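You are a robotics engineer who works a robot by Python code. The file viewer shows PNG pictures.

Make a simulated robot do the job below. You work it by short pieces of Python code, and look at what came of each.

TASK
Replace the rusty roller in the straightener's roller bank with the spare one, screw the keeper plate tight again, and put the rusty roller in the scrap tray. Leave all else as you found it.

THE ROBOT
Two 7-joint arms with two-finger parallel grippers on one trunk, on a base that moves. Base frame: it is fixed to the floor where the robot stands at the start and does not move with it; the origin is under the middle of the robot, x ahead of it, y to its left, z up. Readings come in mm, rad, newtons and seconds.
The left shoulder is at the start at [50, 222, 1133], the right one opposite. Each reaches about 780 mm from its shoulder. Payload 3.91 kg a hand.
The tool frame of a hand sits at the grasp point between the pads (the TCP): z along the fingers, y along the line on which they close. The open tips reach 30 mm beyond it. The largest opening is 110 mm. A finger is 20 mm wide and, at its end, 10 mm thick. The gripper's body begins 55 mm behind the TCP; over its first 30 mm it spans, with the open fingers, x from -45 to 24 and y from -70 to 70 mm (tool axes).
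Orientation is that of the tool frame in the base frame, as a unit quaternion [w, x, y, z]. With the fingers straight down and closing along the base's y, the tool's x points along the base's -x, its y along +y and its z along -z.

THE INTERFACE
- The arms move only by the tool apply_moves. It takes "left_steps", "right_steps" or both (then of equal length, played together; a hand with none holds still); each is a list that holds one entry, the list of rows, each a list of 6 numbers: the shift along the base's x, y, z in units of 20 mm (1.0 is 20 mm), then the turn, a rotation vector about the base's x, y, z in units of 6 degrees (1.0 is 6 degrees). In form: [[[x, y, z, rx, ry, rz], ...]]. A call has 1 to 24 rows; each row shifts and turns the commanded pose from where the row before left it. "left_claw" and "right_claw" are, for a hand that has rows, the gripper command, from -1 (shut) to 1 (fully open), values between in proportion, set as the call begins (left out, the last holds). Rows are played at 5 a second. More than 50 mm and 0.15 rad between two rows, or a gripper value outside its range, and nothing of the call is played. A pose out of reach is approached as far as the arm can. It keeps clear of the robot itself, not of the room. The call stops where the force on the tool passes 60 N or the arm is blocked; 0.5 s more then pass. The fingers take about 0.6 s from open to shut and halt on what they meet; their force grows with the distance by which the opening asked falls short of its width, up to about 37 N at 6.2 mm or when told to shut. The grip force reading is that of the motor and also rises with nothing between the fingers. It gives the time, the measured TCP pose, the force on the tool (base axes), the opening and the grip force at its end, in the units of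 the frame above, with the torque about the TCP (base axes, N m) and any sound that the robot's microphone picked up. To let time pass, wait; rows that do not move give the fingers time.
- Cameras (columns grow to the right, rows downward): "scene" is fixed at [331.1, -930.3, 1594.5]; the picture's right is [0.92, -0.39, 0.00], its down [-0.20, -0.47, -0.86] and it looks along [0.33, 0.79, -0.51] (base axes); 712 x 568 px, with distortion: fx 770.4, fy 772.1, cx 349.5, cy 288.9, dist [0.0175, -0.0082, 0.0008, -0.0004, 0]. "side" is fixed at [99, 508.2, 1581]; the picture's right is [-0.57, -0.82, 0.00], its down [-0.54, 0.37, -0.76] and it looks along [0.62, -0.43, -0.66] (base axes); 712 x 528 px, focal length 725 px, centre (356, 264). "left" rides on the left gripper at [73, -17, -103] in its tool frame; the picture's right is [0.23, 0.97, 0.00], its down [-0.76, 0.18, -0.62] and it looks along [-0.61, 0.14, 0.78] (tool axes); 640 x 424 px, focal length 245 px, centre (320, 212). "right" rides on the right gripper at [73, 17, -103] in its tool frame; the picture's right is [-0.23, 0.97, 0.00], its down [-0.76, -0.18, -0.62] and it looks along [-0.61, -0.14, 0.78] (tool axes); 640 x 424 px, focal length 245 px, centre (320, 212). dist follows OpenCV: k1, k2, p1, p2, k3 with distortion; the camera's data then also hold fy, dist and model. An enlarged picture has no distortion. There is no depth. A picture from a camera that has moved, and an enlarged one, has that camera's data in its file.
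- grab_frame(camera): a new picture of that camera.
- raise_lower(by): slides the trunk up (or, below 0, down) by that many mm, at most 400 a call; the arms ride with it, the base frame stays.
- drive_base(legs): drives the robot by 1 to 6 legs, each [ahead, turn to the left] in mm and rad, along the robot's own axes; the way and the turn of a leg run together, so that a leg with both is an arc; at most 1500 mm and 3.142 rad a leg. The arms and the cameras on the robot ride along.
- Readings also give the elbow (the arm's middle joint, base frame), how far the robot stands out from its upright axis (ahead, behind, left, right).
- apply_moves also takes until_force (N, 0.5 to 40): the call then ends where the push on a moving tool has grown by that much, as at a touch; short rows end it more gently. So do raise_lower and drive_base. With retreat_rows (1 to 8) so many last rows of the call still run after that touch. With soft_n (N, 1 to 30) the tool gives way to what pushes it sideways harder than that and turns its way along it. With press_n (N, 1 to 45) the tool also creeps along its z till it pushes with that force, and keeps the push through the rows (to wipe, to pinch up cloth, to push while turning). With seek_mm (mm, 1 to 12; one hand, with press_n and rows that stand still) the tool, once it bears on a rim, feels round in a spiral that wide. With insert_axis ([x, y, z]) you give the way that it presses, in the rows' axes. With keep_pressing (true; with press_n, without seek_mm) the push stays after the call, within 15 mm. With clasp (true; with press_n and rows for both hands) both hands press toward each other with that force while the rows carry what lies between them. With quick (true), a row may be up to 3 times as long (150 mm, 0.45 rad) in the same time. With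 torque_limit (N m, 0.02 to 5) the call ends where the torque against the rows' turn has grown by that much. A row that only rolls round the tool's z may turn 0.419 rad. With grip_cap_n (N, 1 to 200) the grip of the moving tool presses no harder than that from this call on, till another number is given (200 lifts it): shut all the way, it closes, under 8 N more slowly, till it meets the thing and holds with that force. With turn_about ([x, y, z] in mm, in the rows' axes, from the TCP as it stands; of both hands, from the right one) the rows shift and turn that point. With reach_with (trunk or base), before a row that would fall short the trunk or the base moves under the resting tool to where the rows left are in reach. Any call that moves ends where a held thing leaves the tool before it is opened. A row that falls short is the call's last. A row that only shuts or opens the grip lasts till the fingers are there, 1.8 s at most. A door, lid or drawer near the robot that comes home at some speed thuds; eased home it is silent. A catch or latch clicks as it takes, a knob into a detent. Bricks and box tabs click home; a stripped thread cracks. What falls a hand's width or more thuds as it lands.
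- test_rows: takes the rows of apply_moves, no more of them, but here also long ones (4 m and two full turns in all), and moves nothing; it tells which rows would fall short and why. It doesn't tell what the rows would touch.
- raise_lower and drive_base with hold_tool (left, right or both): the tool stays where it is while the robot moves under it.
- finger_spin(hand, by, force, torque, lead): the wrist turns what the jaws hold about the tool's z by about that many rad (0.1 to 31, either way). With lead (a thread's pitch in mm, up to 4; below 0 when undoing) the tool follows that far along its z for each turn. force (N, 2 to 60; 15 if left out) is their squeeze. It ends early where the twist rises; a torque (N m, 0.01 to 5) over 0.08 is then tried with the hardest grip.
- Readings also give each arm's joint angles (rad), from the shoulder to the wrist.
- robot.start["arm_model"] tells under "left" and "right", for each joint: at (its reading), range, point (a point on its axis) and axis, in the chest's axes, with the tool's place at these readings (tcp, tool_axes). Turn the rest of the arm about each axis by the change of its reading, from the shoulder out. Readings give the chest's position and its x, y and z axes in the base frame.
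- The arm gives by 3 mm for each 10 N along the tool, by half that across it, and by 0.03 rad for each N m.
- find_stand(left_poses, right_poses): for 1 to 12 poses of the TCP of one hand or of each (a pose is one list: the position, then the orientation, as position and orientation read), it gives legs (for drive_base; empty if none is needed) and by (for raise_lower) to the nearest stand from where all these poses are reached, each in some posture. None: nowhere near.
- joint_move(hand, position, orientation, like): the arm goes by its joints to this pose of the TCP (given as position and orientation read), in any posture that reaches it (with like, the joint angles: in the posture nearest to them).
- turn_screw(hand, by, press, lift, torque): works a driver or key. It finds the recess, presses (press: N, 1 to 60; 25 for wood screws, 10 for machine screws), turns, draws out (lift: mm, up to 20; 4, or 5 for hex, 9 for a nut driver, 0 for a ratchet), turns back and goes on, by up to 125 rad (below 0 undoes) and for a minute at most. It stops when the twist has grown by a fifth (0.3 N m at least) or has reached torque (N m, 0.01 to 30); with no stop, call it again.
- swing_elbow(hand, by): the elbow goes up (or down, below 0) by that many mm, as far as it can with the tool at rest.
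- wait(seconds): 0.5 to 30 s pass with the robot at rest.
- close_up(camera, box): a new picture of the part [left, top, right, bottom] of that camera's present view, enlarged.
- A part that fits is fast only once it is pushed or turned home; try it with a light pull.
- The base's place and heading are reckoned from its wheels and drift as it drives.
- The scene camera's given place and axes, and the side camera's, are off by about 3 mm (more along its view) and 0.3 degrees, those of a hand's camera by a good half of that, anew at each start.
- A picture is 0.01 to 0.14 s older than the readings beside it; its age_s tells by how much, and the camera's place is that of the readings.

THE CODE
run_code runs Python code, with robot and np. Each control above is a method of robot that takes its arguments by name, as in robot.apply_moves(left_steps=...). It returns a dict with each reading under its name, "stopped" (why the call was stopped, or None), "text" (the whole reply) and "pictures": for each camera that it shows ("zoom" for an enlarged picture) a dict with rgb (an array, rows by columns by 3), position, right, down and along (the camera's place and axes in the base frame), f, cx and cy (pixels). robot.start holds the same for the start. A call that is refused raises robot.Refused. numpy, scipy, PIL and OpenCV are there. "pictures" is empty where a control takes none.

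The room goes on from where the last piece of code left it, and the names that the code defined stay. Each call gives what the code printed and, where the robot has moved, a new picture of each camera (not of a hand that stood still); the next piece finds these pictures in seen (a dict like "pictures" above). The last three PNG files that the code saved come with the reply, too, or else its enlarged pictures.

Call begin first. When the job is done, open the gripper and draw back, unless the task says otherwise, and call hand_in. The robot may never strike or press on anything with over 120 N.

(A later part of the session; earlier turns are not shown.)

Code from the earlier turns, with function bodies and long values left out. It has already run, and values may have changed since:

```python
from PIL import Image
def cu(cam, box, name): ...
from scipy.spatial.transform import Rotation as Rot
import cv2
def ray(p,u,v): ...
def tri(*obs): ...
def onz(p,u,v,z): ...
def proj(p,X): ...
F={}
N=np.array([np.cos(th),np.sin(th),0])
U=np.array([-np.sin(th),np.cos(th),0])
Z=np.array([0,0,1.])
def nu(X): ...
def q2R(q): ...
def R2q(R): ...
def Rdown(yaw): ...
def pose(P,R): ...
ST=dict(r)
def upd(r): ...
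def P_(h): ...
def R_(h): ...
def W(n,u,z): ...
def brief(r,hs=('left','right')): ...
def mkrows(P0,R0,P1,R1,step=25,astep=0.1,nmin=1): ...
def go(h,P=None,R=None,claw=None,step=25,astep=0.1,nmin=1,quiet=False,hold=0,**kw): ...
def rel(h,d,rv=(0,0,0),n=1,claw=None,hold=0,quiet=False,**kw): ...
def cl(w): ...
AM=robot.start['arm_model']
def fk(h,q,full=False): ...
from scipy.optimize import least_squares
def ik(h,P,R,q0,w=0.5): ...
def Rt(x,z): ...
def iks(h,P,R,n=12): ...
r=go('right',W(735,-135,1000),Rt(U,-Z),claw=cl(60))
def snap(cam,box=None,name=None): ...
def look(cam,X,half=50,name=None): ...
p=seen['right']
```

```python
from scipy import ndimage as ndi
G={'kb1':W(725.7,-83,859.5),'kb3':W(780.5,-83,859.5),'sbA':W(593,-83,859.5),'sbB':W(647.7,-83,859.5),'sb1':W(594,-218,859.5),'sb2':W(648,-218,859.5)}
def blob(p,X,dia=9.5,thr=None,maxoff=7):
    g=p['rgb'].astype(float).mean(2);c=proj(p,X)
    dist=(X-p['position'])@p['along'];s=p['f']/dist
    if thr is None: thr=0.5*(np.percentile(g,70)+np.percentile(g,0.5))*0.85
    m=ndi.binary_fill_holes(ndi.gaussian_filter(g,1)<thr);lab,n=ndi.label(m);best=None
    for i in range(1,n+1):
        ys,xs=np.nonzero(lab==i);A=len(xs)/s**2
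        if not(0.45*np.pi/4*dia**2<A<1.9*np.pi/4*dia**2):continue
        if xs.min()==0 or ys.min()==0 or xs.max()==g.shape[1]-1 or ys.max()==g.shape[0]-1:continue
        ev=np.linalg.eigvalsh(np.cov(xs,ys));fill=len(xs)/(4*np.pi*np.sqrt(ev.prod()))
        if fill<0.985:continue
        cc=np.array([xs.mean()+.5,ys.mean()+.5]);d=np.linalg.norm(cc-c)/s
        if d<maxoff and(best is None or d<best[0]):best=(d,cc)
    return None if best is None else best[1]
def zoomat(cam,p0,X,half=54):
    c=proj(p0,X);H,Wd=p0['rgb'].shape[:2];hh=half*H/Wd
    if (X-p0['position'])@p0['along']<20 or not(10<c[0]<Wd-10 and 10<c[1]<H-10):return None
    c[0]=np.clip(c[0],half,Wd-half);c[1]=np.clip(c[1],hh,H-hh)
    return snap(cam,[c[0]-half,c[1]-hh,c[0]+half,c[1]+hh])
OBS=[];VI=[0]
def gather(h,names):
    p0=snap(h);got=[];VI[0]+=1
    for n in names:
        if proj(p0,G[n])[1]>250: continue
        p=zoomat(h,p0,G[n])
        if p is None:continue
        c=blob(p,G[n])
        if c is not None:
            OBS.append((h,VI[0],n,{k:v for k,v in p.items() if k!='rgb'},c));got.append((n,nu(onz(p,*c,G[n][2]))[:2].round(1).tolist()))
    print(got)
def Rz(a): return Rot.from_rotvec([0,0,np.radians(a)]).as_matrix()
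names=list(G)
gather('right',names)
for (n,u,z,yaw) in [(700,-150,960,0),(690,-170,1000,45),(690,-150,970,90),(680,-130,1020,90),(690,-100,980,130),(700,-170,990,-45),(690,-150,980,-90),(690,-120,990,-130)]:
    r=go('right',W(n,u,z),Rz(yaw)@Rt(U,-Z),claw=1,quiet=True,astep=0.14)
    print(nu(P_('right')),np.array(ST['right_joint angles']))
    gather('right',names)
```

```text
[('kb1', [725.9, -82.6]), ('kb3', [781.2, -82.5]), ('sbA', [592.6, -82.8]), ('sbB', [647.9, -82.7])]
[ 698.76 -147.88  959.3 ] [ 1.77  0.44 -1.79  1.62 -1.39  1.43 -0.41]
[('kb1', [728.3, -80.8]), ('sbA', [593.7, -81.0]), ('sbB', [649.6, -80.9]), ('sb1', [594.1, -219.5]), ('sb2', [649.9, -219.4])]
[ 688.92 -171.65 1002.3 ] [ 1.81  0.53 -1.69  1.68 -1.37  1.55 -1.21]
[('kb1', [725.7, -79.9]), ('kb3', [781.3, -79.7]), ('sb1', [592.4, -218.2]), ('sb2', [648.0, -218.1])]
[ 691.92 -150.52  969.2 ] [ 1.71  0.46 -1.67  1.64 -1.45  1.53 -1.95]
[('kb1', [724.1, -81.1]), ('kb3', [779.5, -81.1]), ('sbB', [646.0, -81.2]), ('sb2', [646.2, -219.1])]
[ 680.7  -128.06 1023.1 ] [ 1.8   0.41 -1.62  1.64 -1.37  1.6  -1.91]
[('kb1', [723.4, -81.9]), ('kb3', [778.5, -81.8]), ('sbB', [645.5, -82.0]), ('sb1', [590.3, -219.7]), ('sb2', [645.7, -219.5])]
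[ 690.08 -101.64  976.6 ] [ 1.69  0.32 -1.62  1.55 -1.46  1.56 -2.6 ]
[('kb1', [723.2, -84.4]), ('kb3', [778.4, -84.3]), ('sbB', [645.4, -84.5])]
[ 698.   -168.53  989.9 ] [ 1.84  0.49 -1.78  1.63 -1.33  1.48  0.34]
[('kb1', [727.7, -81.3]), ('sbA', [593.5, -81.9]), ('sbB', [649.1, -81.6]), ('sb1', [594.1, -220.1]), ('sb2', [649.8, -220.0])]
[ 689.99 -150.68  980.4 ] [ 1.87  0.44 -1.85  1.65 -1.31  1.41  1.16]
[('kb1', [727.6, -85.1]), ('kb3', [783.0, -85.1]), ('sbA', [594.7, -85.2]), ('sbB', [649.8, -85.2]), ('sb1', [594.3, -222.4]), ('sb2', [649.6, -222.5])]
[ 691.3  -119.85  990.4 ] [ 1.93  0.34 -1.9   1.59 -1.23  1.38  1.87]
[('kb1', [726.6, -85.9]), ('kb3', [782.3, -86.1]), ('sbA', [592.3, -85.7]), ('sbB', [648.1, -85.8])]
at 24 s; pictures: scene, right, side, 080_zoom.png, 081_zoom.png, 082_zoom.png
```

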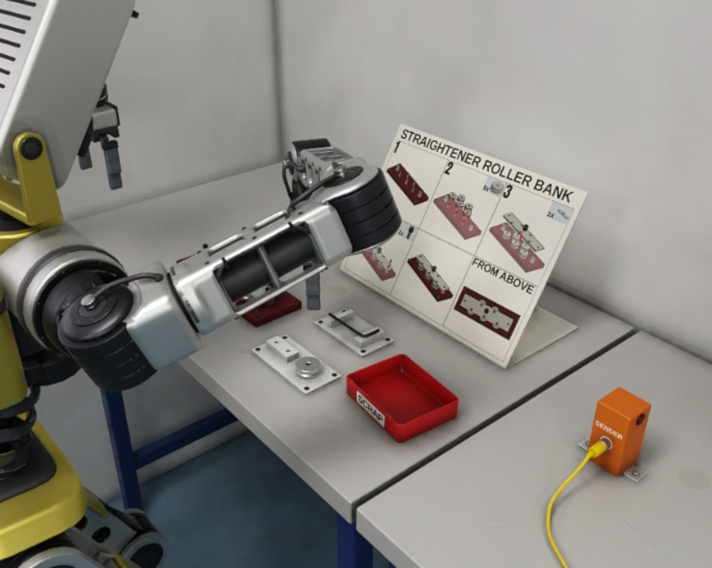

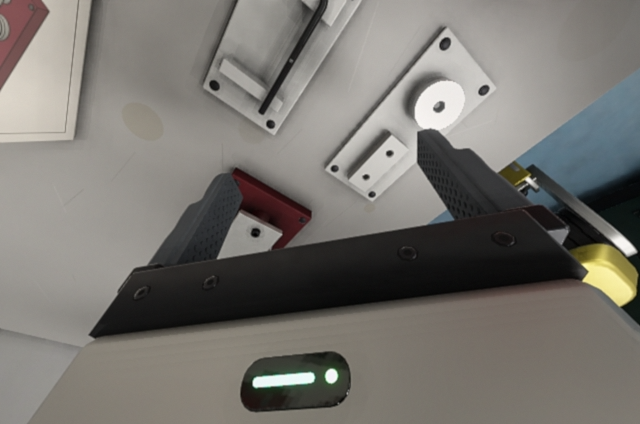

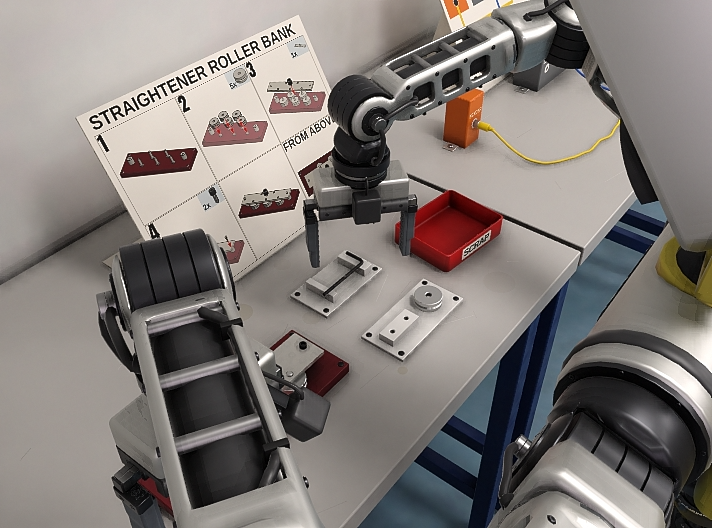

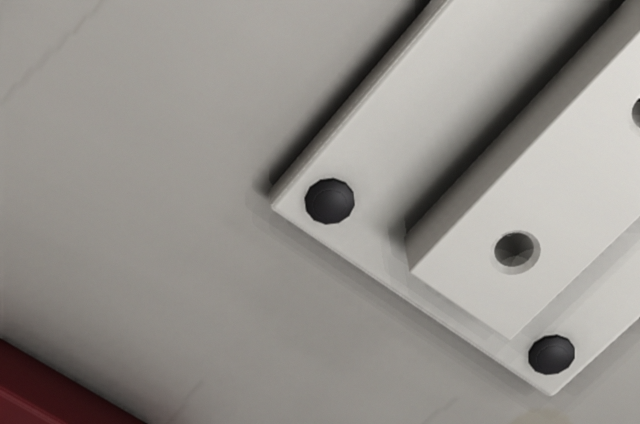

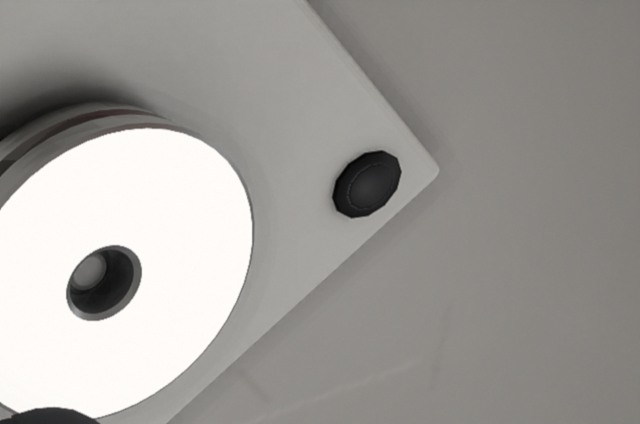

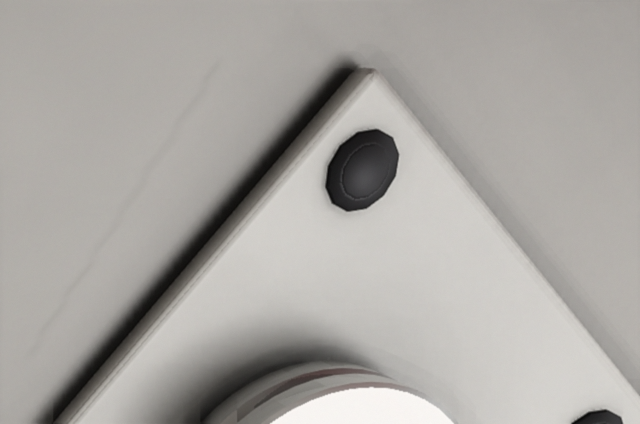

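```python
CAL={'left':np.zeros(6),'right':np.zeros(6),'scene':np.zeros(6),'side':np.zeros(6)}
def fix(p,cam,c=None):
    c=CAL[cam] if c is None else c
    Rc=np.array([p['right'],p['down'],p['along']],float).T
    u_,_,v_=np.linalg.svd(Rc);Rc=u_@v_
    q=dict(p);q['position']=np.array(p['position'])+Rc@c[:3]
    R2=Rc@Rot.from_rotvec(np.radians(c[3:])).as_matrix()
    q['right'],q['down'],q['along']=R2.T
    return q
def ba(cams,verbose=True):
    obs=[o for o in OBS if o[0] in cams];names=sorted({o[2] for o in obs});views=sorted({o[1] for o in obs})
    def un(x):
        c={h:x[6*i:6*i+6] for i,h in enumerate(cams)};k=6*len(cams)
        g={n:x[k+3*i:k+3*i+3] for i,n in enumerate(names)};k+=3*len(names)
        v={n:x[k+3*i:k+3*i+3] for i,n in enumerate(views)}
        return c,g,v
    def f(x):
        c,g,v=un(x);res=[]
        for h,vi,n,p,uv in obs:
            q=fix(p,h,c[h]);X=g[n]+v[vi]
            res+=list((proj(q,X)-uv)*((X-q['position'])@q['along'])/q['f']/0.12)
        for h in cams: res+=list(c[h][:3]/(1.7 if h in('left','right') else 6))+list(c[h][3:]/(0.2 if h in('left','right') else .5))
        for vi in views: res+=list(v[vi]/0.3)
        return np.array(res)
    x0=np.concatenate([CAL[h] for h in cams]+[G[n] for n in names]+[np.zeros(3)]*len(views))
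    s=least_squares(f,x0,loss='soft_l1');c,g,v=un(s.x)
    for h in cams:CAL[h]=c[h].copy()
    for n in names:G[n]=g[n].copy()
    if verbose:
        print(c,'rms mm',np.sqrt(np.mean(s.fun[:2*len(obs)]**2))*.12)
        for n in names:print(n,nu(g[n]),sum(o[2]==n for o in obs))
        print(np.array([nu(v[i]) for i in views]).T)
ba(['right'])
```

```text
{'right': array([-0.26,  3.12,  1.48, -0.16, -0.17, -0.07])} rms mm 0.08529410866599292
kb1 [724.99 -84.52 866.08] 9
kb3 [779.29 -84.46 865.75] 7
sb1 [ 594.85 -219.04  866.83] 5
sb2 [ 648.99 -218.99  866.68] 6
sbA [594.72 -84.64 866.88] 5
sbB [648.77 -84.63 866.64] 8
[[-0.43  1.06  0.18  0.09 -0.44 -0.04 -0.08 -0.29  0.24]
 [-1.25  0.34 -0.14  0.31 -0.05 -0.13  0.45 -0.24  0.07]
 [-0.54  0.19  0.33 -0.34  0.12 -0.41  0.69 -1.29  0.47]]
at 24 s; pictures: none, as the robot has not moved
```

```python
r=go('right',W(687,-140,960),Rz(-60)@Rt(U,-Z),claw=-1,quiet=True,astep=0.14)
r=go('right',W(687,-140,905),Rt(U,-Z),astep=0.14)
tipR=snap('right',[260,95,380,175],'a.png')
r=rel('right',[0,0,-30],n=20,until_force=3)
r=upd(robot.wait(seconds=0.5));brief(r,('right',))
tch=look('side',P_('right')-30*Z,60,'b.png')
r=rel('right',[0,0,25],n=3)
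```

```text
t=27.8 stopped=None
 right nu=[ 687.09 -139.47  904.3 ] F=[0.24 0.45 0.6 ] T=[ 0.01 -0.    0.02] w=0.2 g=27.2 q=[ 1.69  0.42 -1.84  1.65 -1.48  1.34 -0.35]
 >> right joints allow a turn about the tool's z of: [3.316, -2.618]
  err [ 0.09  0.53 -0.7 ] [ 0.07  0.09 -0.11]
t=30.8 stopped=stopped in row 12 (right hand): the force on the tool changed by as much as was asked; the commanded pose now lies on the row's line, as far along as the tool got
 right nu=[ 686.31 -137.88  889.6 ] F=[-0.13  0.25  0.8 ] T=[-0.01 -0.05 -0.02] w=0.2 g=27.8 q=[ 1.66  0.41 -1.85  1.64 -1.5   1.32 -0.34]
 >> right joints allow a turn about the tool's z of: [3.316, -2.618]
 >> stopped in row 12 (right hand): the force on the tool changed by as much as was asked; the commanded pose now lies on the row's line, as far along as the tool got
t=31.3 stopped=None
 right nu=[ 686.41 -137.91  889.6 ] F=[-1.01  0.82  1.1 ] T=[ 0.04 -0.02 -0.04] w=0.2 g=27.1 q=[ 1.66  0.41 -1.85  1.64 -1.5   1.32 -0.34]
t=32.3 stopped=None
 right nu=[ 684.3  -138.32  914.1 ] F=[ 0.02 -0.63  0.7 ] T=[-0.03  0.02  0.03] w=0.2 g=27.0 q=[ 1.7   0.42 -1.83  1.66 -1.47  1.36 -0.34]
 >> right joints allow a turn about the tool's z of: [3.316, -2.618]
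at 32 s; pictures: scene, right, side, a.png, b.png
```

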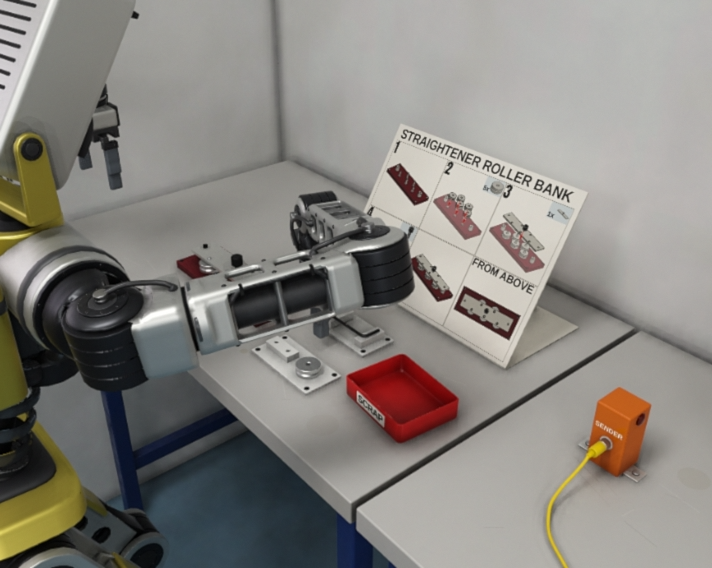

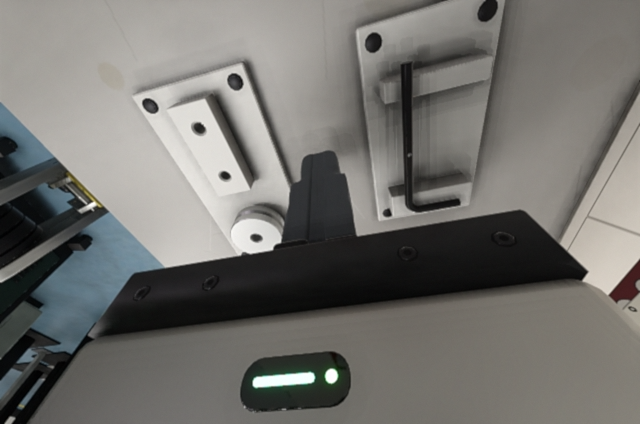

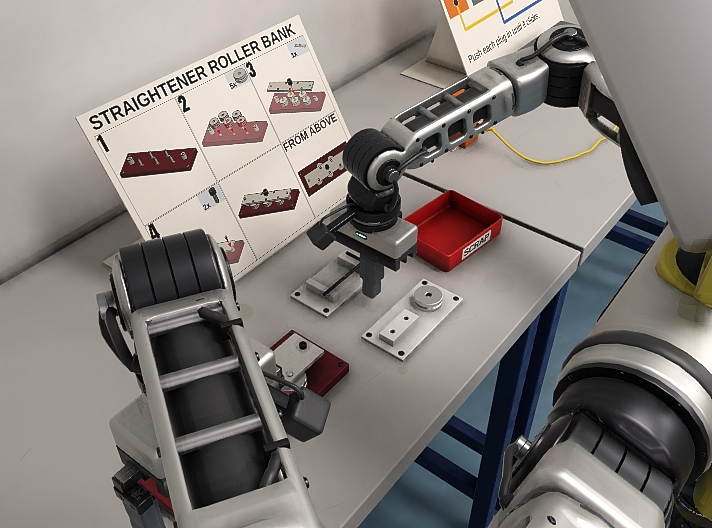

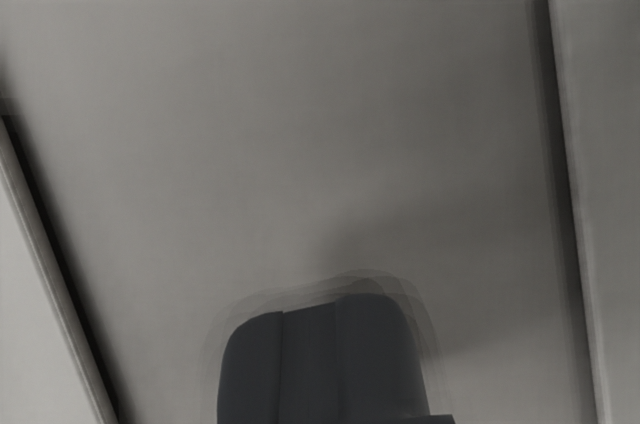

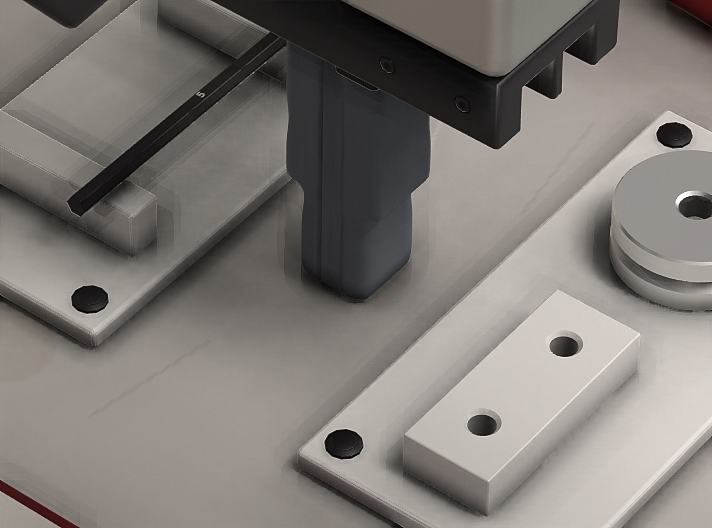

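```python
gather('right',names)
k4=snap('right',[355,45,465,118],'a.png')
k5=snap('right',[370,160,480,233],'b.png')
r=go('right',W(660,-200,1020),quiet=True)
r=go('right',W(620,-400,1060),quiet=False)
r=go('left',W(640,100,1040),Rt(-N,-Z),quiet=False)
for (n,u,z,yaw) in [(680,-130,990,0),(690,-150,960,-40),(690,-120,1000,-90),(670,-110,970,-130),(690,-150,980,45),(690,-160,1010,90),(670,-140,960,120)]:
    r=go('left',W(n,u,z),Rz(yaw)@Rt(-N,-Z),claw=1,quiet=True,astep=0.14)
    print(nu(P_('left')),np.array(ST['left_joint angles']))
    gather('left',names)
ba(['right','left'])
Image.fromarray(k4['rgb']).save('a.png');Image.fromarray(k5['rgb']).save('b.png')
```

```text
[('kb1', [726.3, -80.5]), ('sbA', [597.5, -80.4]), ('sbB', [650.8, -80.4])]
t=36.1 stopped=None
 right nu=[ 617.92 -401.55 1057.8 ] F=[ 0.8  -0.13 -0.5 ] T=[ 0.01 -0.01  0.02] w=0.2 g=26.3 q=[ 1.99  1.26 -1.66  1.96 -1.33  1.8  -0.83]
 >> right joints allow a turn about the tool's z of: [3.84, -2.094]
  err [-2.08 -1.55 -2.2 ] [0. 0. 0.]
t=38.3 stopped=None
 left nu=[ 640.2    99.04 1041.1 ] F=[0.28 0.23 0.2 ] T=[-0.01  0.01 -0.02] w=109.9 g=0.1 q=[-0.74  2.52  0.86  1.91  2.15 -1.26  0.93]
 >> left joints allow a turn about the tool's z of: [4.014, -2.094]
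  err [ 0.2  -0.96  1.1 ] [ 0.23  0.03 -0.01]
[ 650.28   38.28 1025.6 ] [-1.15  2.57  1.33  1.83  1.91 -1.49  1.18]
[('sbB', [647.3, -85.5]), ('sb2', [647.2, -219.0])]
[ 651.29   38.19 1025.1 ] [-1.15  2.57  1.33  1.82  1.91 -1.49  1.18]
[('sbB', [649.2, -84.9]), ('sb2', [649.2, -218.4])]
[ 650.8    37.92 1025.  ] [-1.15  2.56  1.33  1.83  1.91 -1.48  1.16]
[('sbB', [647.5, -83.9]), ('sb2', [647.4, -217.1])]
[ 650.67   37.85 1025.1 ] [-1.15  2.56  1.33  1.83  1.91 -1.48  1.13]
[('sbA', [594.6, -84.8]), ('sbB', [648.6, -84.9]), ('sb2', [648.6, -218.5])]
[ 648.8    36.85 1024.4 ] [-1.15  2.56  1.33  1.83  1.91 -1.48  1.15]
[('sbA', [594.9, -86.9]), ('sbB', [649.0, -86.8]), ('sb2', [649.5, -220.7])]
[ 650.06   37.2  1023.9 ] [-1.15  2.56  1.33  1.84  1.91 -1.47  1.16]
[('sbA', [593.6, -86.3]), ('sbB', [648.0, -86.3]), ('sb2', [648.1, -220.7])]
[ 648.46   35.7  1023.4 ] [-1.15  2.56  1.33  1.84  1.91 -1.47  1.18]
[('sbB', [647.8, -84.9]), ('sb2', [648.1, -218.1])]
{'right': array([-0.16,  2.94,  1.82, -0.12, -0.17, -0.1 ]), 'left': array([ 1.88,  0.37,  0.05, -0.01, -0.09, -0.11])} rms mm 0.088218267353875
kb1 [725.05 -84.33 865.06] 10
kb3 [779.49 -84.24 864.65] 7
sb1 [ 594.65 -219.24  865.69] 5
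sb2 [ 648.93 -219.17  865.51] 13
sbA [594.36 -84.48 865.64] 9
sbB [648.67 -84.44 865.58] 16
[[-0.49  1.07  0.25  0.18 -0.36 -0.   -0.14 -0.39  0.16 -0.02 -0.91  1.01 -0.55  0.48  0.86 -0.56 -0.  ]
 [-1.43  0.18 -0.14  0.32 -0.09 -0.17  0.38 -0.32  0.    0.28 -0.38  0.2   1.01  0.28 -1.52 -0.6   0.02]
 [-0.42  0.34  0.42 -0.23  0.12 -0.32  0.78 -1.19  0.51 -0.23 -0.01 -0.06 -0.53  0.07  0.36  1.47 -0.59]]
at 42 s; pictures: scene, right, left, side, a.png, b.png
```

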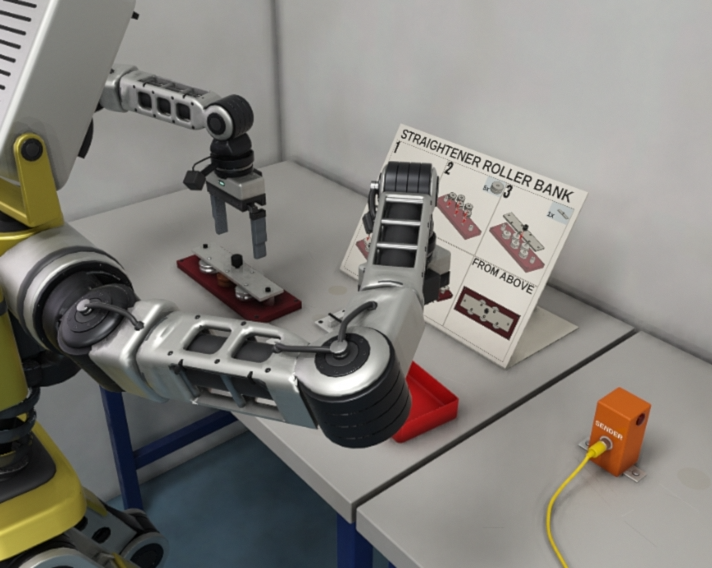

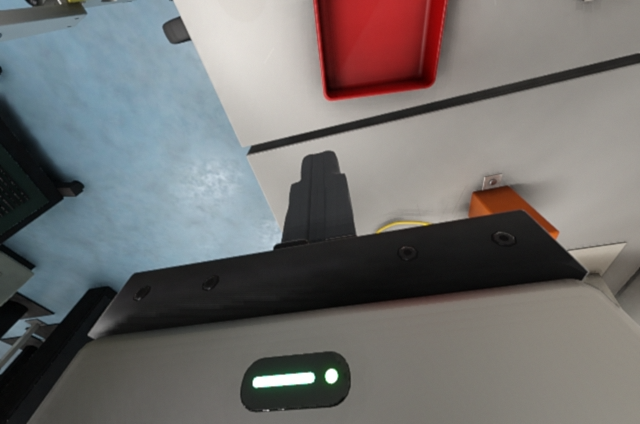

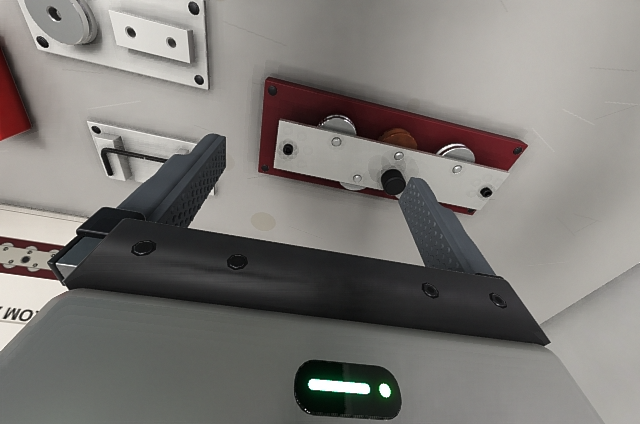

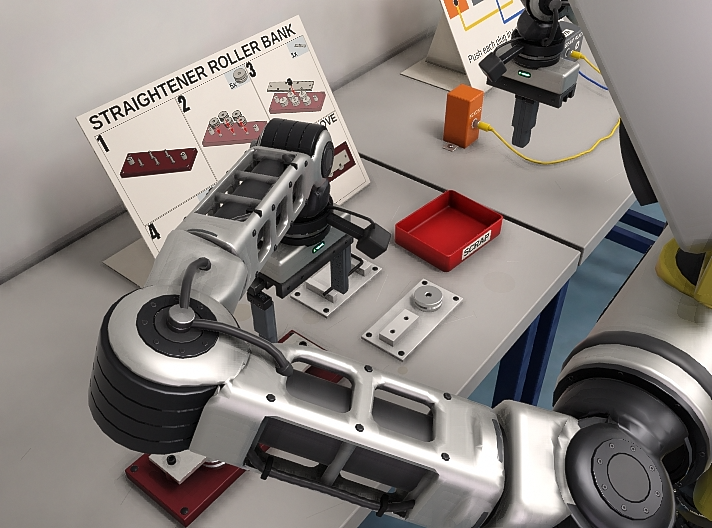

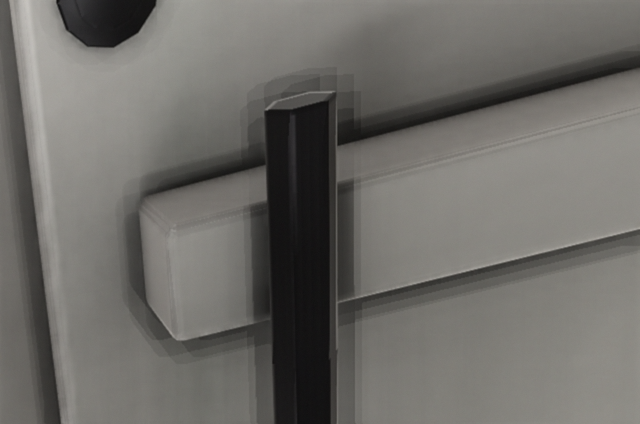

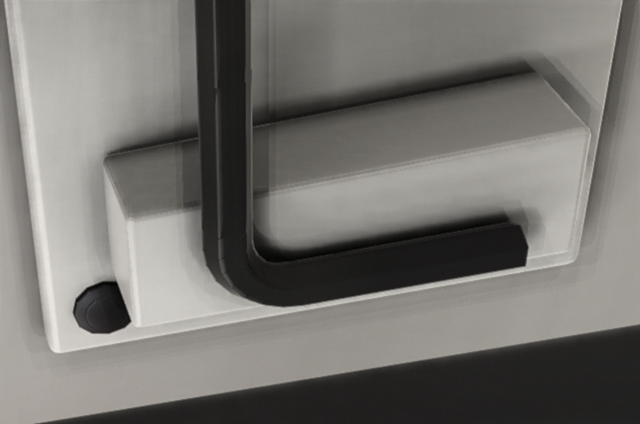

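```python
print(r['text'][-900:])
r=go('left',W(560,220,1120),Rt(-N,-Z))
for lk in ([2.0,0.9,-1.8,1.9,1.9,-1.5,1.0],[2.0,0.9,-1.8,1.9,-1.3,1.5,-2.0],[2.0,0.9,1.8,1.9,1.3,1.5,2.0]):
    q,e=ik('left',W(560,220,1120),Rt(-N,-Z),np.array(lk));print(q,e,nu(fk('left',q,True)[2][3]))
```

```text
h: 109.9
left_grasp_force: 0.1
left_joint angles: [-1.148, 2.564, 1.33, 1.838, 1.909, -1.468, 1.182]
left_elbow: [414.7, 433.8, 1233.6]
left hand out of reach, approached as far as the arm can: row 1 (row 1: joint 1, 2 at its end (1 is at the shoulder); short by 12.0 mm and 0.122 rad)
right_position: [707.2, -207.1, 1057.3]
right_orientation: [0.0, 0.599, 0.801, 0.0]
right_ft_force: [1.0, -0.3, -0.8]
right_ft_torque: [-0.01, 0.02, -0.01]
right_width: 0.2
right_grasp_force: 26.6
right_joint angles: [2.046, 1.257, -1.723, 1.955, -1.319, 1.794, -0.834]
right_elbow: [544.0, -434.5, 1181.2]
left joints allow a turn about the tool's z of: [4.189, -1.745]
trunk travel left (down, up): [-373.0, 109.0]
robot x, y, heading: [250.8, -3.5, 0.308]
stands out: [456.0, 293.0, 432.0, 563.0]
chest position: [249.5, -6.1, 1131.1]
chest axes: [[0.9531, 0.3025, 0.0], [-0.3025, 0.9531, 0.0], [0.0, 0.0, 1.0]]
t=44.4 stopped=None
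 left nu=[ 560.05  218.59 1121.7 ] F=[ 0.42  0.71 -0.1 ] T=[0.   0.04 0.  ] w=109.9 g=0.0 q=[-0.65  1.96  1.17  2.06  2.08 -1.82  0.85]
 >> left joints allow a turn about the tool's z of: [3.84, -2.618]
  err [ 0.05 -1.41  1.7 ] [-0.45 -0.07 -0.36]
[ 2.24  1.21 -1.69  2.06  2.03 -1.9   0.9 ] 0.0006492616040208204 [ 377.59  419.06 1207.77]
[ 2.22  1.21 -1.67  2.06 -1.11  1.91 -2.24] 0.0007447965511594293 [ 378.38  419.1  1206.61]
[ 2.94 -0.39  2.56  2.05  0.49  1.19  2.37] 4.679723524276109 [ 357.19   43.99 1403.21]
at 44 s; pictures: scene, left, side
```

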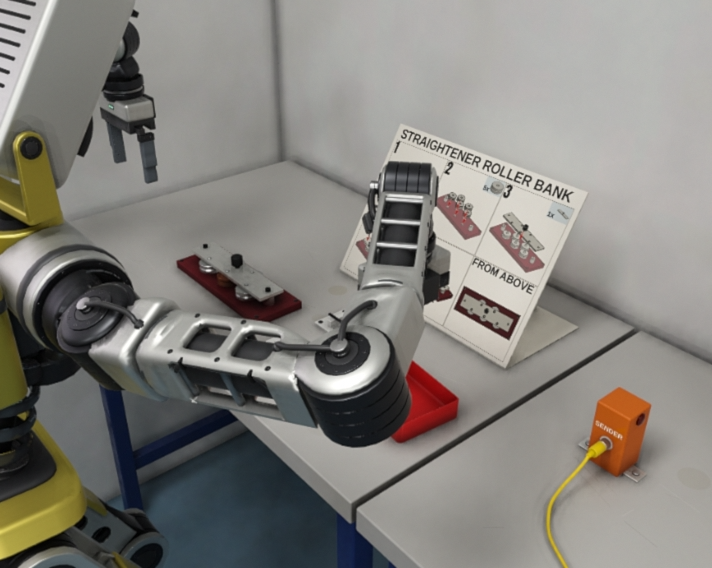

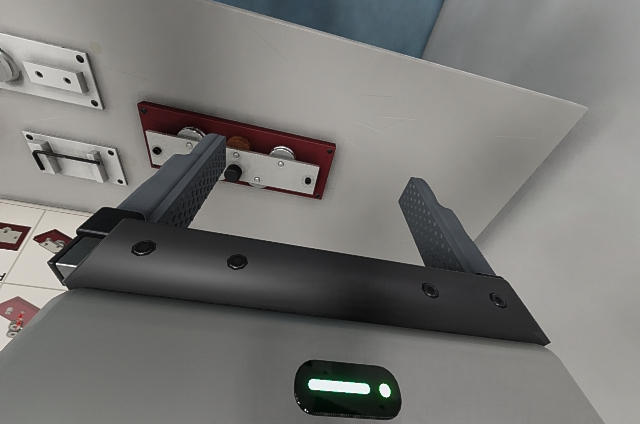

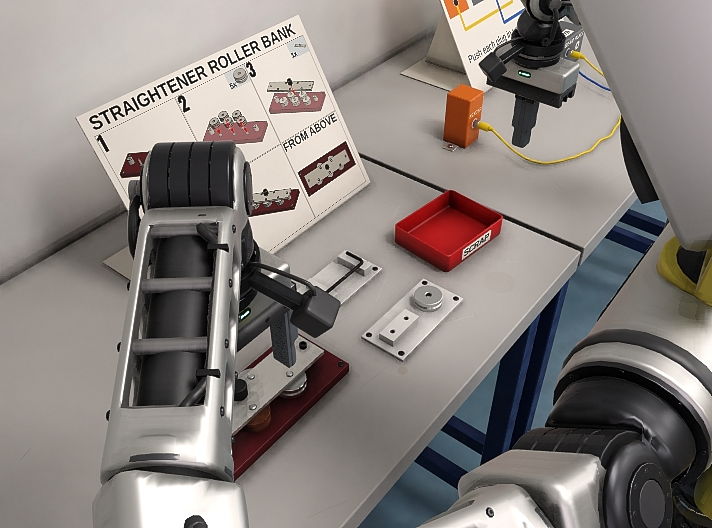

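```python
r=upd(robot.joint_move(hand='left',position=[float(x) for x in W(570,200,1100)],orientation=R2q(Rt(-N,-Z)),like=[2.35,1.15,-1.8,2.06,2.05,-1.85,0.9]));brief(r,('left',))
rs=[]
for i in range(6):
    r=rel('left',[0,0,0],quiet=True);rs.append(np.r_[nu(P_('left')),np.degrees(Rot.from_matrix(R_('left')@Rt(-N,-Z).T).as_rotvec())])
print(np.array(rs))
rs=[]
for i in range(8):
    r=rel('left',[0,0,5*(-1)**i],quiet=True);rs.append(np.r_[nu(P_('left')),np.degrees(Rot.from_matrix(R_('left')@Rt(-N,-Z).T).as_rotvec())])
print(np.array(rs))
```

```text
t=50.6 stopped=None
 left nu=[ 570.1   200.54 1100.5 ] F=[0.2  0.67 0.7 ] T=[ 0.03 -0.02 -0.04] w=109.9 g=0.1 q=[ 2.36  1.15 -1.9   2.08  2.04 -1.76  0.91]
[[ 570.07  200.45 1100.6     0.02   -0.11   -0.25]
 [ 570.07  200.45 1100.6     0.02   -0.11   -0.25]
 [ 570.07  200.45 1100.5     0.02   -0.11   -0.25]
 [ 570.07  200.45 1100.5     0.02   -0.11   -0.25]
 [ 570.07  200.45 1100.5     0.02   -0.11   -0.25]
 [ 570.07  200.45 1100.5     0.02   -0.11   -0.25]]
[[ 570.21  200.93 1104.5    -0.1    -0.13   -0.25]
 [ 569.58  201.95 1098.8     0.      0.     -0.25]
 [ 569.35  200.14 1105.7     0.02   -0.11   -0.25]
 [ 569.04  199.81 1100.3     0.      0.     -0.25]
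 [ 569.54  200.08 1104.3     0.02   -0.11   -0.25]
 [ 570.26  201.43 1100.1     0.      0.     -0.25]
 [ 570.2   200.2  1105.2     0.02   -0.11   -0.25]
 [ 570.01  201.3  1099.5     0.      0.     -0.25]]
at 57 s; pictures: scene, left, side
```

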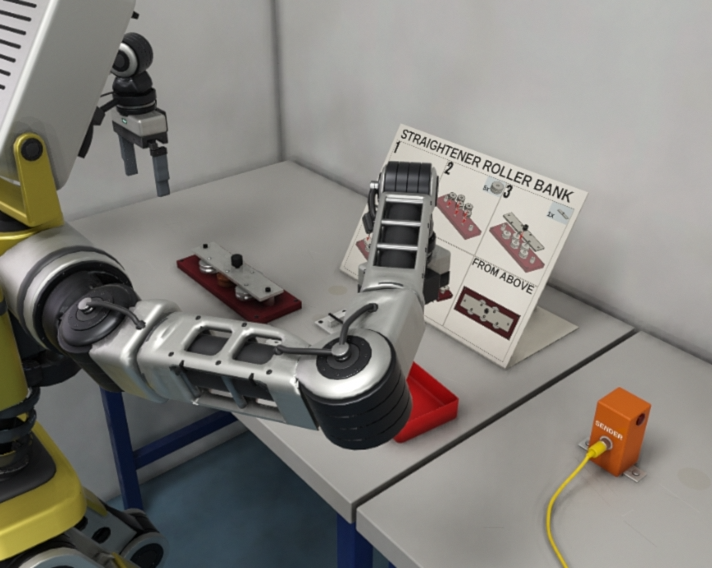

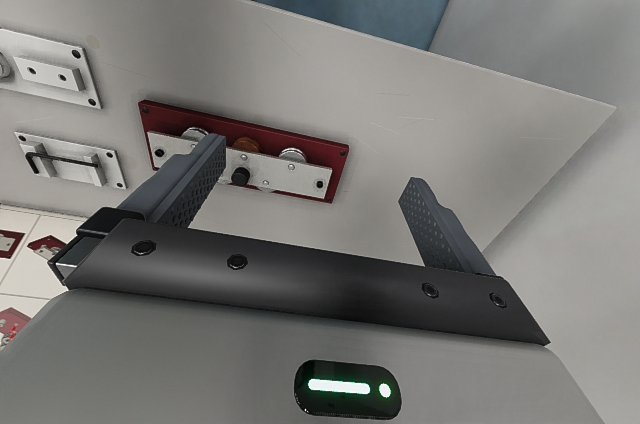

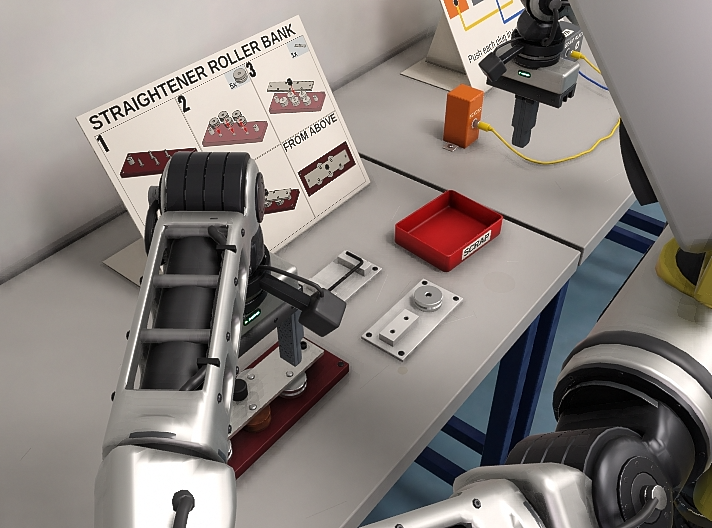

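```python
EST={h:[P_(h),0.3] for h in('left','right')}
def E_(h): return EST[h][0].copy()
def reset(h): EST[h]=[P_(h),0.3]
def play(h,rows,claw=None,**kw):
    for i in range(0,len(rows),24):
        part=rows[i:i+24];a={h+'_steps':[part]}
        if claw is not None:a[h+'_claw']=claw
        r=upd(robot.apply_moves(**a,**kw))
        d=np.array(part)[:,:3].sum(0)*20;m=np.abs(np.array(part)).sum()
        bad=r['stopped'] or 'out of reach' in r['text'] or 'short by' in r['text']
        pred=EST[h][0]+d
        if bad or any(k in kw for k in('press_n','soft_n','turn_about')) or np.linalg.norm(pred-P_(h))>3.0: reset(h)
        elif m>0:
            v=EST[h][1]+0.01+min(0.1,0.01*m);k=v/(v+0.3);EST[h]=[pred+k*(P_(h)-pred),v*(1-k)]
        r['bad']=bool(bad)
        if bad:break
    return r
def go(h,P=None,R=None,claw=None,step=25,astep=0.12,nmin=1,quiet=False,hold=0,**kw):
    P=E_(h) if P is None else P;keep=R is None;R=R_(h) if keep else R
    r=play(h,mkrows(E_(h),R_(h),P,R,step,astep,nmin)+[[0.]*6]*hold,claw,**kw)
    if not quiet or r['bad']:
        brief(r,(h,));print('  est',nu(E_(h)),'rot err',nu(np.degrees(Rot.from_matrix(R_(h)@R.T).as_rotvec())))
    if r['bad'] and 'until_force' not in kw and 'torque_limit' not in kw: raise RuntimeError('move fell short')
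    return r
def rel(h,d,rv=(0,0,0),n=1,claw=None,hold=0,quiet=False,**kw):
    rows=[[float(x) for x in list(np.array(d,float)/n/20)+list(np.degrees(np.array(rv,float))/n/6)]]*n+[[0.]*6]*hold
    r=play(h,rows,claw,**kw)
    if not quiet or r['bad']: brief(r,(h,));print('  est',nu(E_(h)))
    return r
OBS=[o for o in OBS if o[0]!='left']
for (n,u,z,yaw) in [(660,-60,1010,0),(680,-130,990,0),(690,-150,960,-40),(690,-120,1000,-90),(670,-110,970,-130),(690,-150,980,45),(690,-160,1010,90),(670,-140,960,120)]:
    r=go('left',W(n,u,z),Rz(yaw)@Rt(-N,-Z),claw=1,quiet=True,astep=0.14)
    print(nu(P_('left')),np.array(ST['left_joint angles']))
    gather('left',names)
ba(['right','left'])
```

```text
[ 657.7   -64.79 1010.5 ] [ 2.    0.23 -1.88  1.61  1.99 -1.37  1.26]
[('kb1', [725.6, -85.4]), ('kb3', [780.2, -85.3]), ('sbA', [594.6, -85.7]), ('sbB', [648.9, -85.5]), ('sb2', [649.1, -219.9])]
[ 682.76 -127.42  989.4 ] [ 1.92  0.01 -1.87  1.33  1.98 -1.37  1.22]
[('kb1', [724.8, -85.1]), ('kb3', [779.4, -85.0]), ('sbA', [593.9, -85.3]), ('sbB', [648.1, -85.3]), ('sb2', [648.2, -219.8])]
[ 689.44 -151.14  960.  ] [ 1.81 -0.07 -1.85  1.23  1.91 -1.38  0.51]
[('kb1', [724.6, -83.6]), ('sbB', [648.2, -84.0]), ('sb1', [594.8, -217.7]), ('sb2', [648.6, -217.7])]
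[ 690.22 -119.63 1000.9 ] [ 1.83  0.05 -1.75  1.33  1.87 -1.47 -0.35]
[('kb1', [724.9, -86.3]), ('kb3', [779.4, -86.4]), ('sbA', [594.4, -86.1]), ('sbB', [648.5, -86.2]), ('sb2', [648.5, -220.5])]
[ 669.55 -109.16  970.6 ] [ 1.77  0.11 -1.73  1.47  1.78 -1.46 -0.95]
[('kb1', [724.2, -86.4]), ('kb3', [778.8, -86.5]), ('sbA', [593.5, -86.2]), ('sbB', [647.7, -86.3]), ('sb1', [593.5, -220.9]), ('sb2', [647.7, -221.2])]
[ 690.43 -149.56  978.6 ] [ 1.92 -0.1  -1.95  1.22  2.05 -1.33  1.97]
[('kb1', [724.8, -84.9]), ('kb3', [779.3, -84.7]), ('sbA', [594.1, -85.3]), ('sbB', [648.4, -85.2])]
[ 689.44 -158.45 1008.8 ] [ 2.02 -0.15 -2.01  1.16  2.2  -1.34  2.69]
[('kb1', [724.5, -84.6]), ('sbA', [593.7, -84.9]), ('sbB', [648.0, -84.9]), ('sb1', [593.8, -219.8]), ('sb2', [648.2, -219.7])]
[ 669.27 -137.26  959.6 ] [ 2.25 -0.29 -2.44  1.38  2.68 -0.94  3.03]
[('kb3', [779.8, -86.4]), ('sbA', [594.7, -86.6]), ('sbB', [649.0, -86.6]), ('sb1', [594.4, -221.3]), ('sb2', [648.8, -221.4])]
{'right': array([-0.67,  3.16,  1.83, -0.13, -0.1 , -0.03]), 'left': array([ 0.56,  0.6 ,  0.33,  0.04, -0.11, -0.12])} rms mm 0.08712117873290033
kb1 [724.85 -84.89 866.22] 17
kb3 [778.98 -84.86 866.07] 13
sb1 [ 594.92 -219.21  866.52] 9
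sb2 [ 648.95 -219.15  866.44] 13
sbA [594.63 -85.01 866.25] 13
sbB [648.73 -84.98 866.3 ] 17
[[-0.31  1.03  0.22  0.22 -0.35  0.15 -0.02 -0.2   0.34 -0.22  0.54 -0.2   0.23 -0.24 -1.1  -0.08 -0.44 -0.01]
 [-0.97  0.57  0.04  0.48  0.2   0.18  0.73  0.05  0.42  0.73 -0.47 -0.42  0.93 -1.7  -1.63 -0.19 -0.08 -1.62]
 [-0.26  0.36  0.49 -0.36  0.21 -0.6   1.02 -0.99  0.61 -0.37  0.2   0.03 -1.11 -0.22  0.1  -0.15  0.4   0.06]]
at 73 s; pictures: scene, left, side, 223_zoom.png, 224_zoom.png, 225_zoom.png
```

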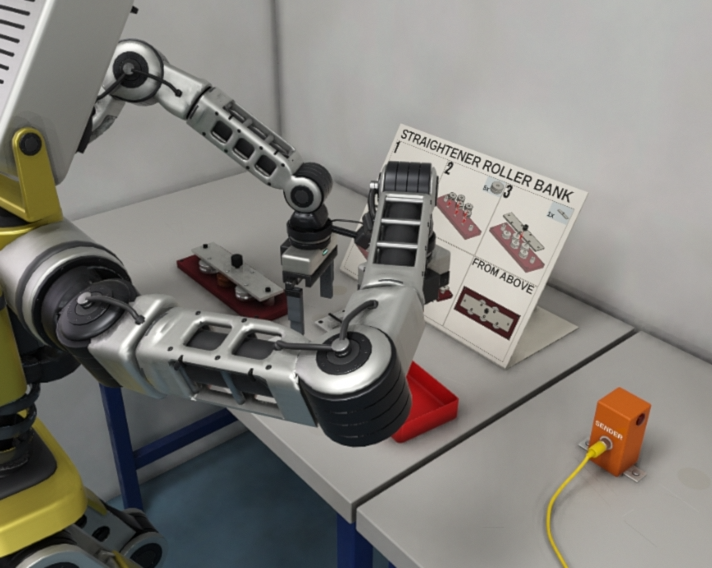

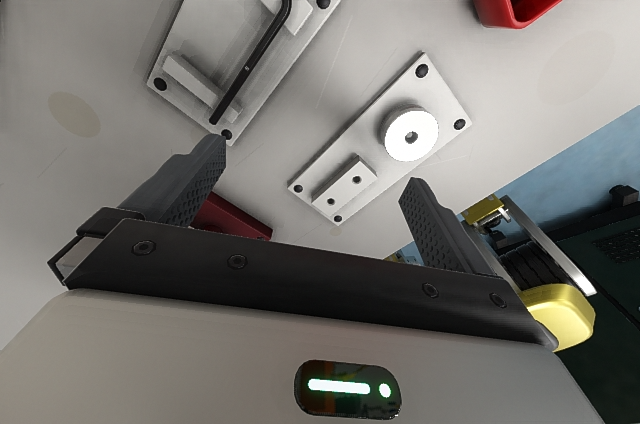

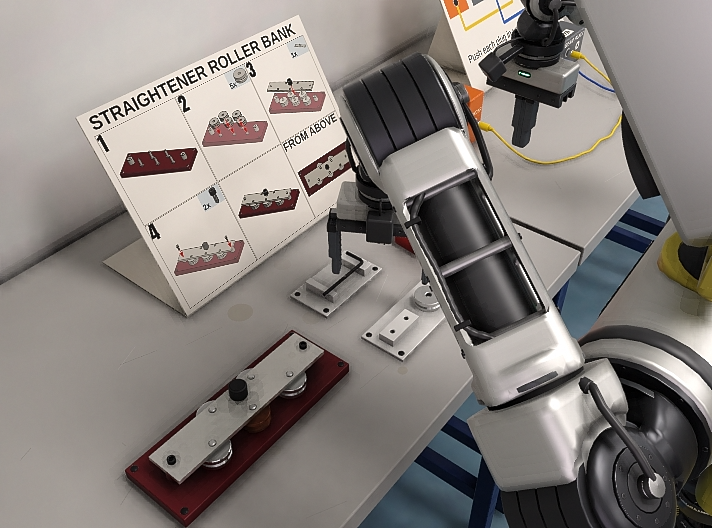

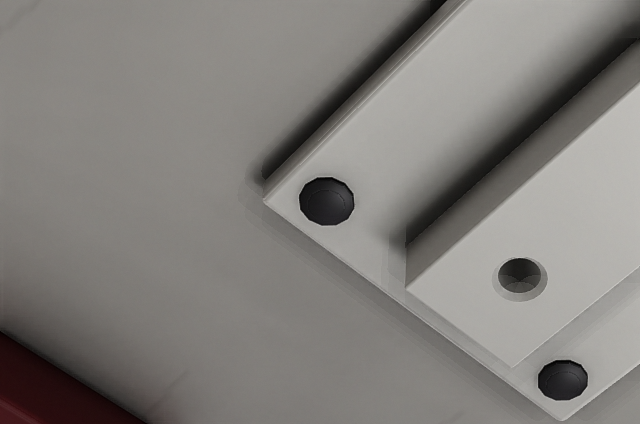

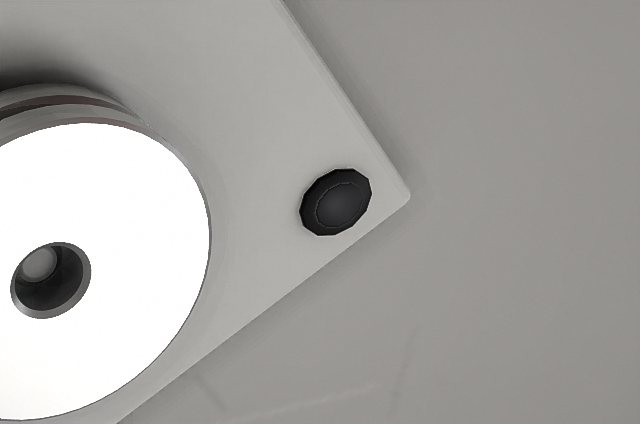

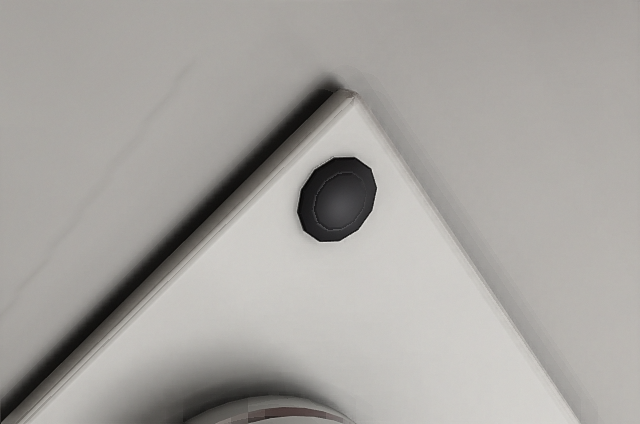

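```python
from PIL import ImageDraw
def cfix(p,cam):
    q=fix(p,cam)
    if cam in('left','right'): q['position']=q['position']+E_(cam)-P_(cam)
    return q
def view(cam,X,half=54,name=None):
    p0=cfix(snap(cam),cam);c=proj(p0,X);H,Wd=p0['rgb'].shape[:2];hh=half*H/Wd
    c[0]=np.clip(c[0],half,Wd-half);c[1]=np.clip(c[1],hh,H-hh)
    return cfix(snap(cam,[c[0]-half,c[1]-hh,c[0]+half,c[1]+hh],name),cam)
def ortho(p,C,size=16,px=480,ax=None,ay=None,gamma=1.0):
    ax=-U if ax is None else ax;ay=-N if ay is None else ay
    t=(np.arange(px)+.5-px/2)*size/px;A,B=np.meshgrid(t,t)
    X=C+A[...,None]*ax+B[...,None]*ay-p['position'];zc=X@p['along']
    mu=p['cx']+p['f']*(X@p['right'])/zc-.5;mv=p['cy']+p['f']*(X@p['down'])/zc-.5
    im=cv2.remap(p['rgb'],mu.astype('f4'),mv.astype('f4'),cv2.INTER_CUBIC)
    return (255*(im/255.)**gamma).astype('u1')
def deco(im,size,circles=(),grid=None,label=''):
    I=Image.fromarray(im);d=ImageDraw.Draw(I);px=im.shape[0];s=px/size
    g=grid or (1 if size<=20 else 5 if size<=80 else 10)
    for k in np.arange(-(size/2//g)*g,size/2+.01,g):
        x=px/2+k*s;d.line([x,0,x,8],fill=(255,0,0));d.line([0,x,8,x],fill=(255,0,0))
    d.line([px/2-6,px/2,px/2+6,px/2],fill=(0,255,0));d.line([px/2,px/2-6,px/2,px/2+6],fill=(0,255,0))
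    for r_ in circles:d.ellipse([px/2-r_*s,px/2-r_*s,px/2+r_*s,px/2+r_*s],outline=(0,255,0))
    d.text((12,12),label,fill=(255,255,0));return np.array(I)
def tile(ims,name,cols=None):
    cols=cols or len(ims);h=max(i.shape[0] for i in ims);w=max(i.shape[1] for i in ims);rows=-(-len(ims)//cols)
    T=np.zeros((rows*h,cols*w,3),'u1')
    for k,i in enumerate(ims):T[k//cols*h:k//cols*h+i.shape[0],k%cols*w:k%cols*w+i.shape[1]]=i
    Image.fromarray(T).save(name)
r=go('left',W(660,-60,1010),Rt(-N,-Z),astep=0.14)
SR=W(682.5,10,906);SL=W(682.5,226,906)
V={'SR':[],'SL':[]}
for key,S in(('SR',SR),('SL',SL)):
    for dn,du,yaw in[(65,0,0),(0,0,0),(0,0,-80)]:
        go('left',S+dn*N+du*U+62*Z,Rz(yaw)@Rt(-N,-Z),quiet=True,astep=0.14)
        V[key].append(view('left',S))
    go('left',S+100*Z,Rt(-N,-Z),astep=0.14)
tile([deco(ortho(p,S,20,400,gamma=0.5),20,[5]) for key,S in(('SR',SR),('SL',SL)) for p in V[key]],'a.png',3)
```

```text
t=76.6 stopped=None
 left nu=[ 660.82  -60.29 1008.5 ] F=[-0.44 -0.08  0.1 ] T=[-0.02  0.02  0.  ] w=109.9 g=0.0 q=[ 2.1   0.2  -2.01  1.62  2.09 -1.26  1.19]
 >> left joints allow a turn about the tool's z of: [4.189, -2.269]
  est [ 660.37  -60.13 1009.33] rot err [-0.18 -0.44 -0.7 ]
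t=84.1 stopped=None
 left nu=[ 683.75   11.34 1007.5 ] F=[ 0.1  -0.03  0.2 ] T=[-0.02  0.02  0.02] w=109.9 g=0.0 q=[ 2.1   0.38 -2.07  1.66  2.05 -1.28  1.07]
 >> left joints allow a turn about the tool's z of: [4.189, -2.269]
  est [ 683.07   10.61 1006.69] rot err [ 0.1  -0.13  0.22]
t=92.7 stopped=None
 left nu=[ 683.7   225.68 1005.7 ] F=[ 0.21 -0.69 -0.2 ] T=[ 0.01 -0.01  0.02] w=109.9 g=0.1 q=[ 2.1   0.97 -2.09  1.73  1.85 -1.47  0.66]
 >> left joints allow a turn about the tool's z of: [3.665, -2.443]
  est [ 683.03  225.86 1005.87] rot err [ 0.1  -0.13  0.33]
at 93 s; pictures: scene, left, side, a.png
```

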